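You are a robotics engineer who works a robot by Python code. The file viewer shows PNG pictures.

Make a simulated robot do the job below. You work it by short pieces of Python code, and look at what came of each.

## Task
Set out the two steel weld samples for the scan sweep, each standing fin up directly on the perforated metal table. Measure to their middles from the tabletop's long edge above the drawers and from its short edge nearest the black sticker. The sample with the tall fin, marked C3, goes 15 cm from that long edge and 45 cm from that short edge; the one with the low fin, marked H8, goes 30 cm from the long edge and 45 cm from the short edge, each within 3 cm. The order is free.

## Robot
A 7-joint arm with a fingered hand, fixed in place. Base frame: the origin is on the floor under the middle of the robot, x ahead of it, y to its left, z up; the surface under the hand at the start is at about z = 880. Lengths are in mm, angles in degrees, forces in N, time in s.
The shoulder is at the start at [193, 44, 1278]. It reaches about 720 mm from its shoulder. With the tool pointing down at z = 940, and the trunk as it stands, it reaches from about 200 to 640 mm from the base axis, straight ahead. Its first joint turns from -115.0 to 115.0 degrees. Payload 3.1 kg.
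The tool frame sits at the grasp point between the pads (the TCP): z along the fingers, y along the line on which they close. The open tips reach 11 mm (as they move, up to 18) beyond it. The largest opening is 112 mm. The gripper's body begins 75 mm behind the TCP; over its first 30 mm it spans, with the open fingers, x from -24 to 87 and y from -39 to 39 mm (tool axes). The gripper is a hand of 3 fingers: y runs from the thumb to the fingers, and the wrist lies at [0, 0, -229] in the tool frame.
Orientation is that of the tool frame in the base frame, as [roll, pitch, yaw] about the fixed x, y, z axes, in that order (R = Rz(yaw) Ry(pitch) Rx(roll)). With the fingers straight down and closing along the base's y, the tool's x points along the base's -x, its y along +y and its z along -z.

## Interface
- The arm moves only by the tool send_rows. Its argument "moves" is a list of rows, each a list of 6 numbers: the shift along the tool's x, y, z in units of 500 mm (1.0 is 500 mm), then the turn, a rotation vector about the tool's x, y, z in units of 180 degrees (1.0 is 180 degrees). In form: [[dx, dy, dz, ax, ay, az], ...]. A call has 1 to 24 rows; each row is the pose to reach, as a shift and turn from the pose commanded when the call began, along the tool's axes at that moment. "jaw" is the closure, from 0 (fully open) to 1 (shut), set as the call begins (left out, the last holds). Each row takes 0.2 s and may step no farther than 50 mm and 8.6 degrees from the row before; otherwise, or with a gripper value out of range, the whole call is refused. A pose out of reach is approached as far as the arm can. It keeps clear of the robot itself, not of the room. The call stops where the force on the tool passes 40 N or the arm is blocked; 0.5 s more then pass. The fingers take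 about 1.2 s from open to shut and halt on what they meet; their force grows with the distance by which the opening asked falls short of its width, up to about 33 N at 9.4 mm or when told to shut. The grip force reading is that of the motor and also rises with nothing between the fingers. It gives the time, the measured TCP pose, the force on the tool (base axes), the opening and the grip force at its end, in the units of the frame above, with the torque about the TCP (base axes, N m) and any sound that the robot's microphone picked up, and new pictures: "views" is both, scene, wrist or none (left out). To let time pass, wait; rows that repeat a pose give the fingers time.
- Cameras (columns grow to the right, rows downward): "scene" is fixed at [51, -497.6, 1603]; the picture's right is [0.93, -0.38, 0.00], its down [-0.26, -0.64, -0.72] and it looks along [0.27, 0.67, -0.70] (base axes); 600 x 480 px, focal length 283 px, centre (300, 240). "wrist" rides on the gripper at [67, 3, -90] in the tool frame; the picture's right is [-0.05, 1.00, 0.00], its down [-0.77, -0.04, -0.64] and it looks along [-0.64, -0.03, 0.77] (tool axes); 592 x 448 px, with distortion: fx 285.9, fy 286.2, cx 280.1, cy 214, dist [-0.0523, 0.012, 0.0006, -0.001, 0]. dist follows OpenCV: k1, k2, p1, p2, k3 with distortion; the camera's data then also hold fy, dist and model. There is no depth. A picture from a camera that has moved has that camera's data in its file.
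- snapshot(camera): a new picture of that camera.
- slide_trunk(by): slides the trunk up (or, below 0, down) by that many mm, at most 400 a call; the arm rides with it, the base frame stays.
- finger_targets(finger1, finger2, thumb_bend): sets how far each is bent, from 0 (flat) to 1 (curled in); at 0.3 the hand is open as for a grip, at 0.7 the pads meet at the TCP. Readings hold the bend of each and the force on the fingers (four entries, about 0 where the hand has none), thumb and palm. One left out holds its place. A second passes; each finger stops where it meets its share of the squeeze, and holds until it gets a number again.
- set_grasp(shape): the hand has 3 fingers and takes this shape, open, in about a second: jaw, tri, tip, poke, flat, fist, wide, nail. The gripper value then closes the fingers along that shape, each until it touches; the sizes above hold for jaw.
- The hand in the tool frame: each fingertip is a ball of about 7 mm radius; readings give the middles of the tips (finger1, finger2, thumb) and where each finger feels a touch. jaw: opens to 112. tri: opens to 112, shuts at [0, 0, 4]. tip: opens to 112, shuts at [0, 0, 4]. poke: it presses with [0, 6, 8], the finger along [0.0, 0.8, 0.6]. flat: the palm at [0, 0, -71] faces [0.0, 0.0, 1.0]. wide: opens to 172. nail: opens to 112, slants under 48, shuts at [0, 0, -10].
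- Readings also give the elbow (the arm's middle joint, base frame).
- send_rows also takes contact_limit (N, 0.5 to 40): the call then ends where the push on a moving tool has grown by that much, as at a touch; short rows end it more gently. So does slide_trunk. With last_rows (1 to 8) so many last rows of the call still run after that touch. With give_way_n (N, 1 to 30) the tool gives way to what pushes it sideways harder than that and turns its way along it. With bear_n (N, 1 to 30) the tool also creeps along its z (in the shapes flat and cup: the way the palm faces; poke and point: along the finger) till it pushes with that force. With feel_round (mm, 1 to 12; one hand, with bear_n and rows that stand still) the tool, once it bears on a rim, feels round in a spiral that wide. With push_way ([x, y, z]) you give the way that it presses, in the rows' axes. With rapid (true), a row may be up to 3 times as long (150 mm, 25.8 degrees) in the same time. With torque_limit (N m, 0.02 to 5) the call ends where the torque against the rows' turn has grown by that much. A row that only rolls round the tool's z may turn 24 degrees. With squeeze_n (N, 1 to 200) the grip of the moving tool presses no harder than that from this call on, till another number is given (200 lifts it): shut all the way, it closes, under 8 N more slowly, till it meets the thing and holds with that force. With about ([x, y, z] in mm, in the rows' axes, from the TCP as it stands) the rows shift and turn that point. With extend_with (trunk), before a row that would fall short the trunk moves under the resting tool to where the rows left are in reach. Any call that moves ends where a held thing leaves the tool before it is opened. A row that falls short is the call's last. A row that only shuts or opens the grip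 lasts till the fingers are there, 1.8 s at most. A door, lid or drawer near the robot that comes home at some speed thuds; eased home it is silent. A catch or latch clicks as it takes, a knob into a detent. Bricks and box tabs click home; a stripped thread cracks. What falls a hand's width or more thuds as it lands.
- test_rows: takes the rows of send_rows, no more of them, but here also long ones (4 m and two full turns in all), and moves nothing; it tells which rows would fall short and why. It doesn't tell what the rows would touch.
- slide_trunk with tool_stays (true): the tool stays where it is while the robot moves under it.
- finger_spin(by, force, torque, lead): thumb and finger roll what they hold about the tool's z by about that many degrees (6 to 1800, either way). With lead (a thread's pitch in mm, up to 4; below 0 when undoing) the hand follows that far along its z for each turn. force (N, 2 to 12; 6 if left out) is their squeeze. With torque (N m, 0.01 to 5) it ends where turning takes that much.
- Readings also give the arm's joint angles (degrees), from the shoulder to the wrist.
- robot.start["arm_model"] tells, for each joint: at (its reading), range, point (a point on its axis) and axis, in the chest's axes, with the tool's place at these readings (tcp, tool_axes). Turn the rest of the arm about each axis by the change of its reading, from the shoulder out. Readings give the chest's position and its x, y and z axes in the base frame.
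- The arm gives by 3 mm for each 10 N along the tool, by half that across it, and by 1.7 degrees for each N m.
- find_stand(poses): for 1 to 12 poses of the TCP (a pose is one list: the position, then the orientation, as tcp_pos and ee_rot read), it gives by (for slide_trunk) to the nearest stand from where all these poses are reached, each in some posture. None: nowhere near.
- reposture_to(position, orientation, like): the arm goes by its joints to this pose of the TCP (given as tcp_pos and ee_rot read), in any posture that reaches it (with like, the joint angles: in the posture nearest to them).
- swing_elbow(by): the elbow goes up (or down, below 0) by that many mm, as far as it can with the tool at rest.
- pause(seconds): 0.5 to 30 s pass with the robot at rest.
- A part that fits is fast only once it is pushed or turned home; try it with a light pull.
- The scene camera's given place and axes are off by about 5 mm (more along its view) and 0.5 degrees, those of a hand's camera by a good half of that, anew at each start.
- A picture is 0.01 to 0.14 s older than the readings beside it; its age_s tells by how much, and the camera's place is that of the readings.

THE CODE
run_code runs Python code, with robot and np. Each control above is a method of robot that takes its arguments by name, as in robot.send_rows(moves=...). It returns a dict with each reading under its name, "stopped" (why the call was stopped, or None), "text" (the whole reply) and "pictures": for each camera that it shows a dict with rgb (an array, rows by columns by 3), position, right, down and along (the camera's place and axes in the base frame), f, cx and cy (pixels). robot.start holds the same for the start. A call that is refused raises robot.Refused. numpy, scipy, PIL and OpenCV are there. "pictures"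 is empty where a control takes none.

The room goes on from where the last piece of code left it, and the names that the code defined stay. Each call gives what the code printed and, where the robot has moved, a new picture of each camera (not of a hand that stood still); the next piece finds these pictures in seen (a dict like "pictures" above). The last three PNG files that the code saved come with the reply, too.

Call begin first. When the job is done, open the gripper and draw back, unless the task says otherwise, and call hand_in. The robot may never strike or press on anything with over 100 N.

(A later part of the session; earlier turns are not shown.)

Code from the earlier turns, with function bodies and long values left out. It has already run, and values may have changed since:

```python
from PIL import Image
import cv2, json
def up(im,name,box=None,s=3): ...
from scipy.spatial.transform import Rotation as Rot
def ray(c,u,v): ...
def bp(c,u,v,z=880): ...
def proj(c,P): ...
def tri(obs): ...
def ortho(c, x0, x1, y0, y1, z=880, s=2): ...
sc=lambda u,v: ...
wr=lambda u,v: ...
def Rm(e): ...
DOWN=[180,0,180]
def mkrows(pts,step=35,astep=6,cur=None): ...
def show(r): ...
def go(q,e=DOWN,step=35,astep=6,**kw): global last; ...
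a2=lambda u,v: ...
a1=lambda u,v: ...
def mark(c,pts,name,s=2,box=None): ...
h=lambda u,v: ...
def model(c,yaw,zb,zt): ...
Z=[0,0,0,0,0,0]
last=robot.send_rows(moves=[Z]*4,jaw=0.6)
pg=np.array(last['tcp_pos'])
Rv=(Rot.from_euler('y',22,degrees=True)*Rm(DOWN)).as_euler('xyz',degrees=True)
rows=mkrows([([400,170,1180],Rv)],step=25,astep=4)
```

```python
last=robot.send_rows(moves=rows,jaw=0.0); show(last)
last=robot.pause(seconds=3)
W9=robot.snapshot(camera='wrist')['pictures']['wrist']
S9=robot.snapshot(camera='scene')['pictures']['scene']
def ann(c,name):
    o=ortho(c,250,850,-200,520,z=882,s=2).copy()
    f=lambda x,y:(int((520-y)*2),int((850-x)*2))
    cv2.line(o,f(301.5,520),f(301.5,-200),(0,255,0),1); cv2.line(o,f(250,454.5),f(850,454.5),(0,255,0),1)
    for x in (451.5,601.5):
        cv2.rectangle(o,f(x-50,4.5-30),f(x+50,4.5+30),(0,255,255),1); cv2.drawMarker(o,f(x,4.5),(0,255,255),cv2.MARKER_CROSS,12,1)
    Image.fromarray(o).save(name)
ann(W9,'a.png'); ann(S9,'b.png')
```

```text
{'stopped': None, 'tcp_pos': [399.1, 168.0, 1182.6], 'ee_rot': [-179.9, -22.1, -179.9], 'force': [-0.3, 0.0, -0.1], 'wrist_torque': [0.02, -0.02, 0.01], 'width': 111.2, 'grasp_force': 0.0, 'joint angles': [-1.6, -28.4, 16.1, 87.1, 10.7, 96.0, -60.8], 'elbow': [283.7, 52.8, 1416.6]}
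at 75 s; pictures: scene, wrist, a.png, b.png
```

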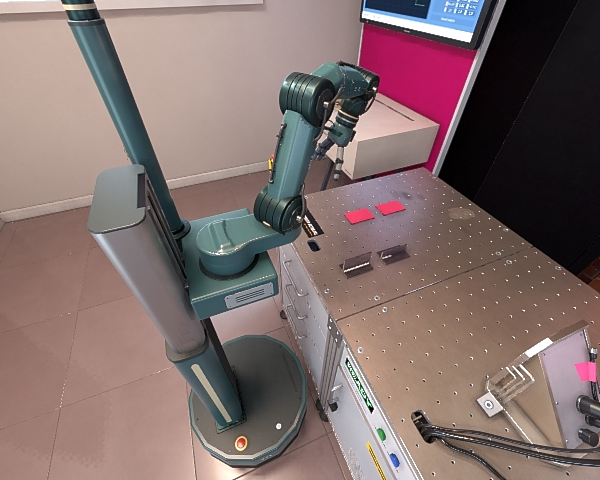

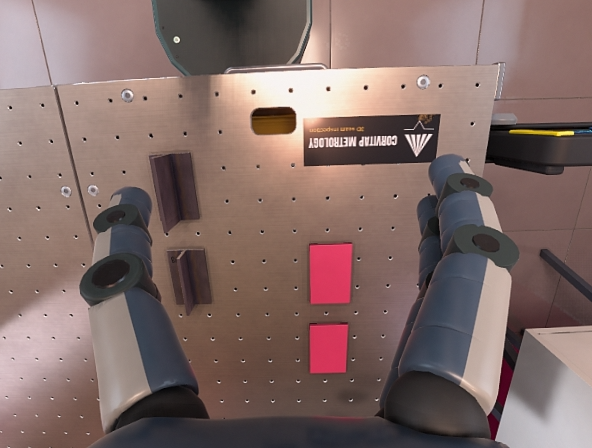

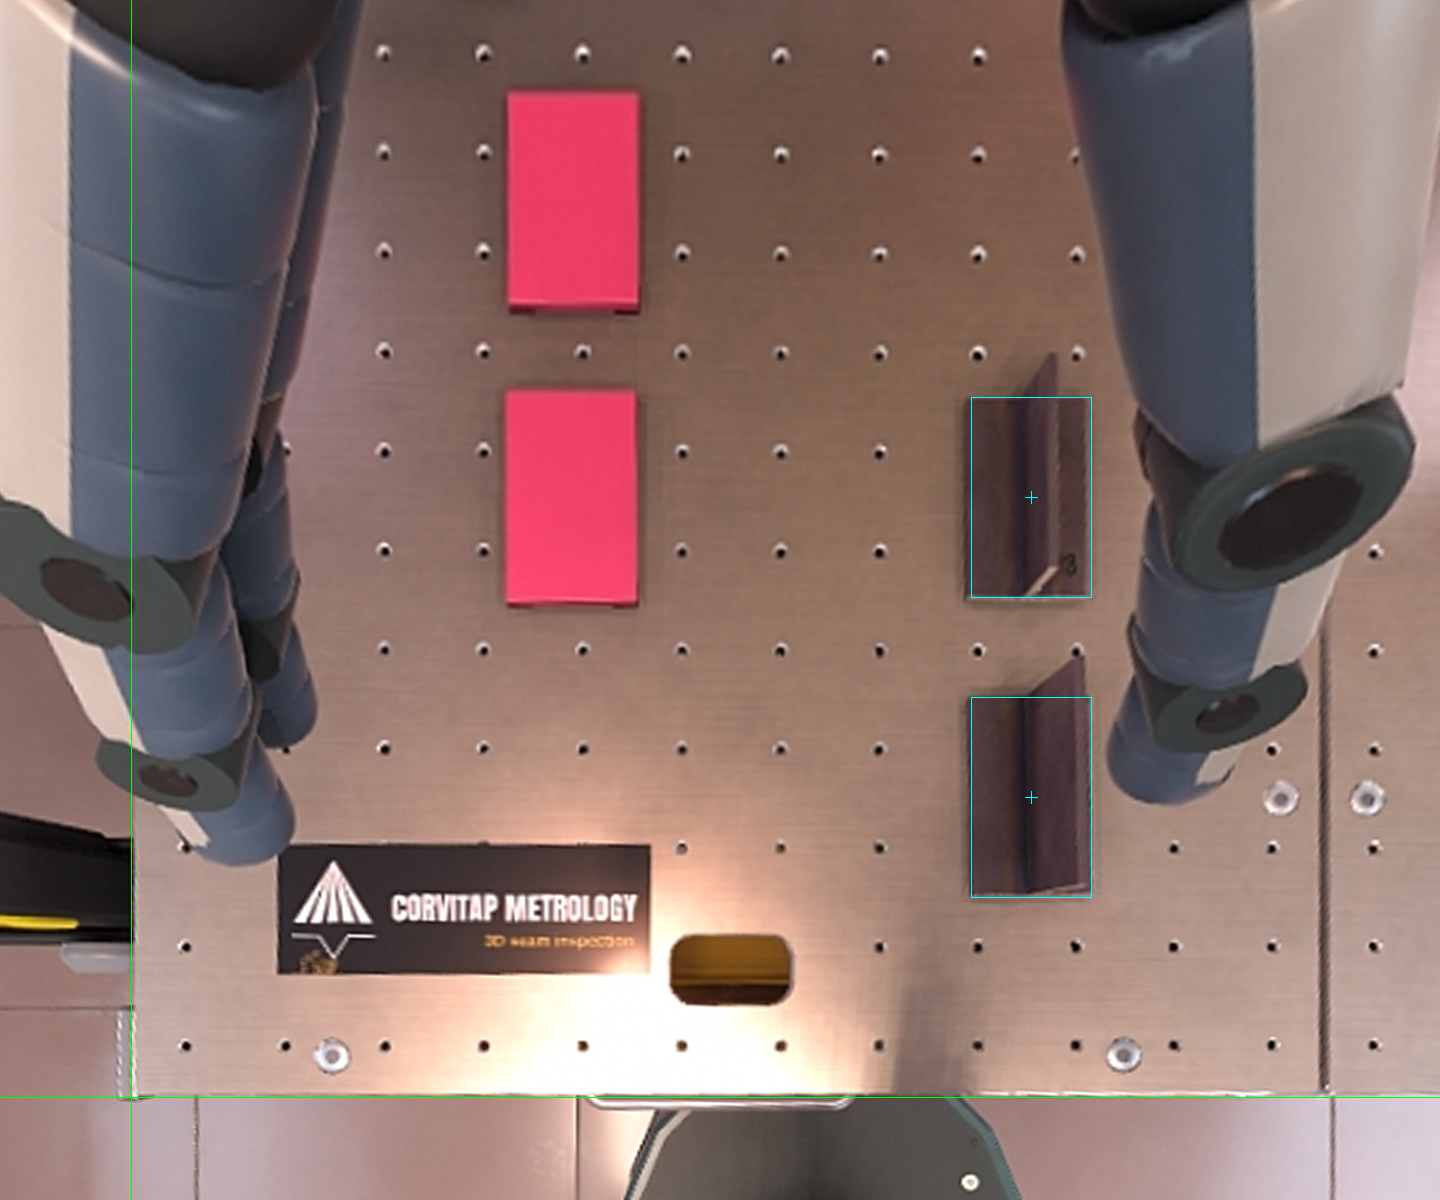

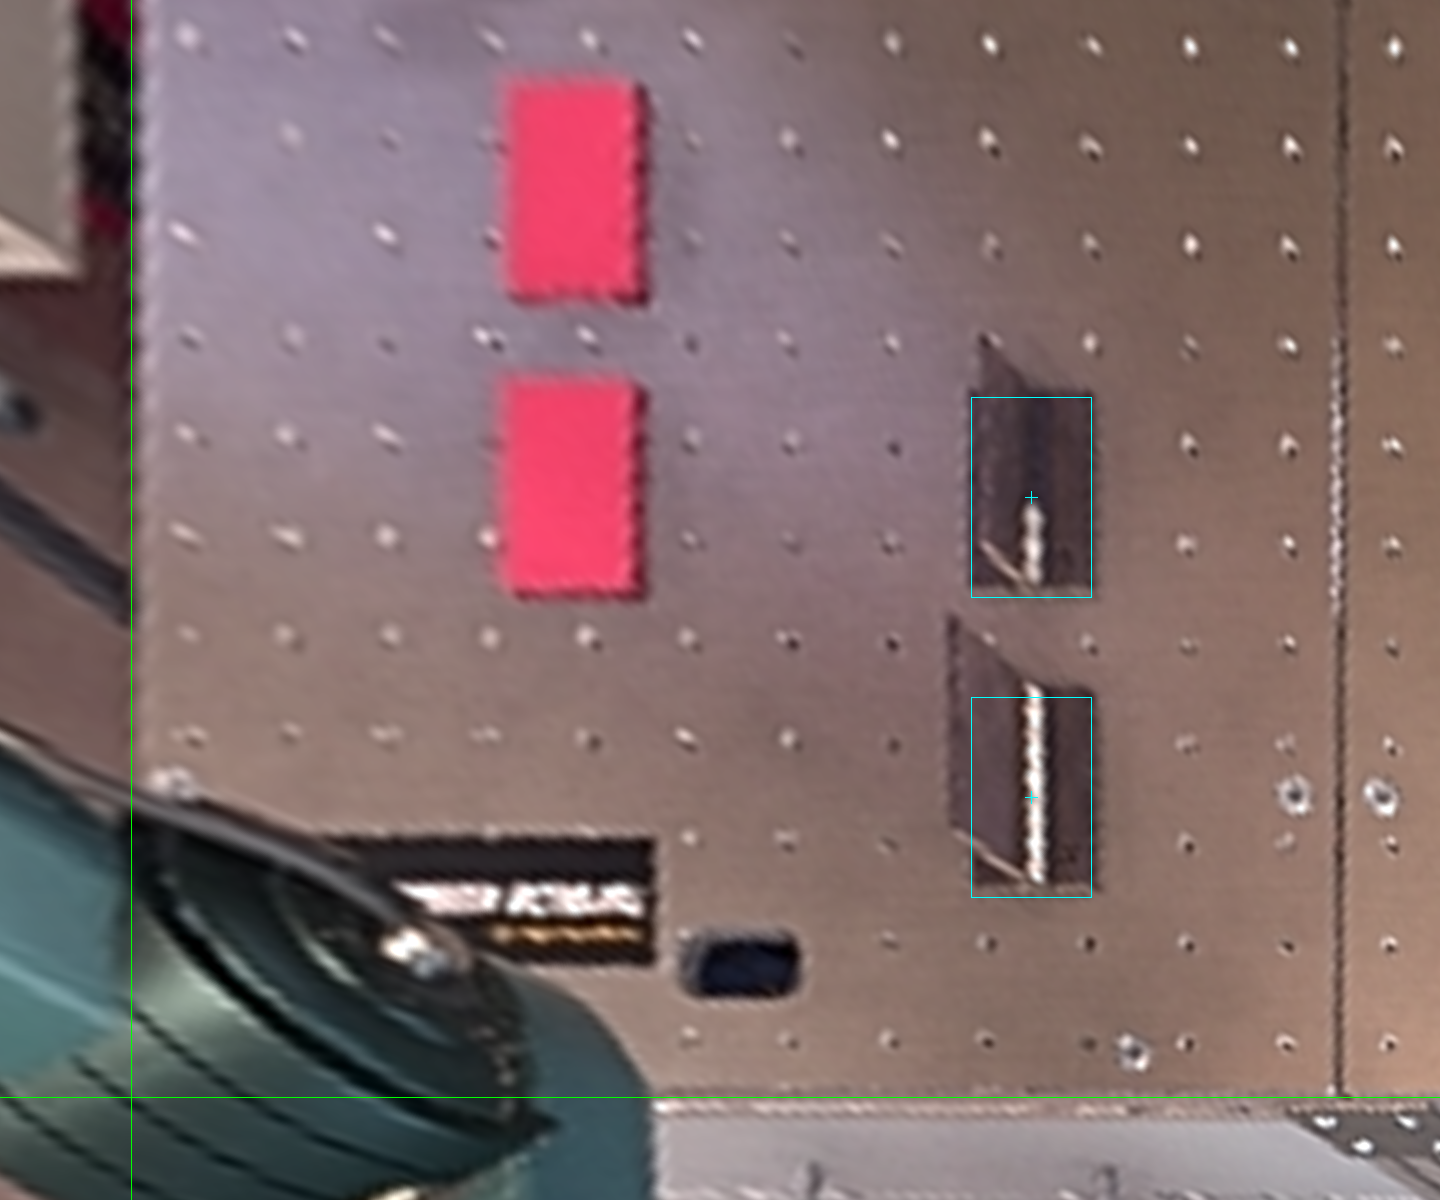

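Request:
hand_in()

```text
Handed in.
```

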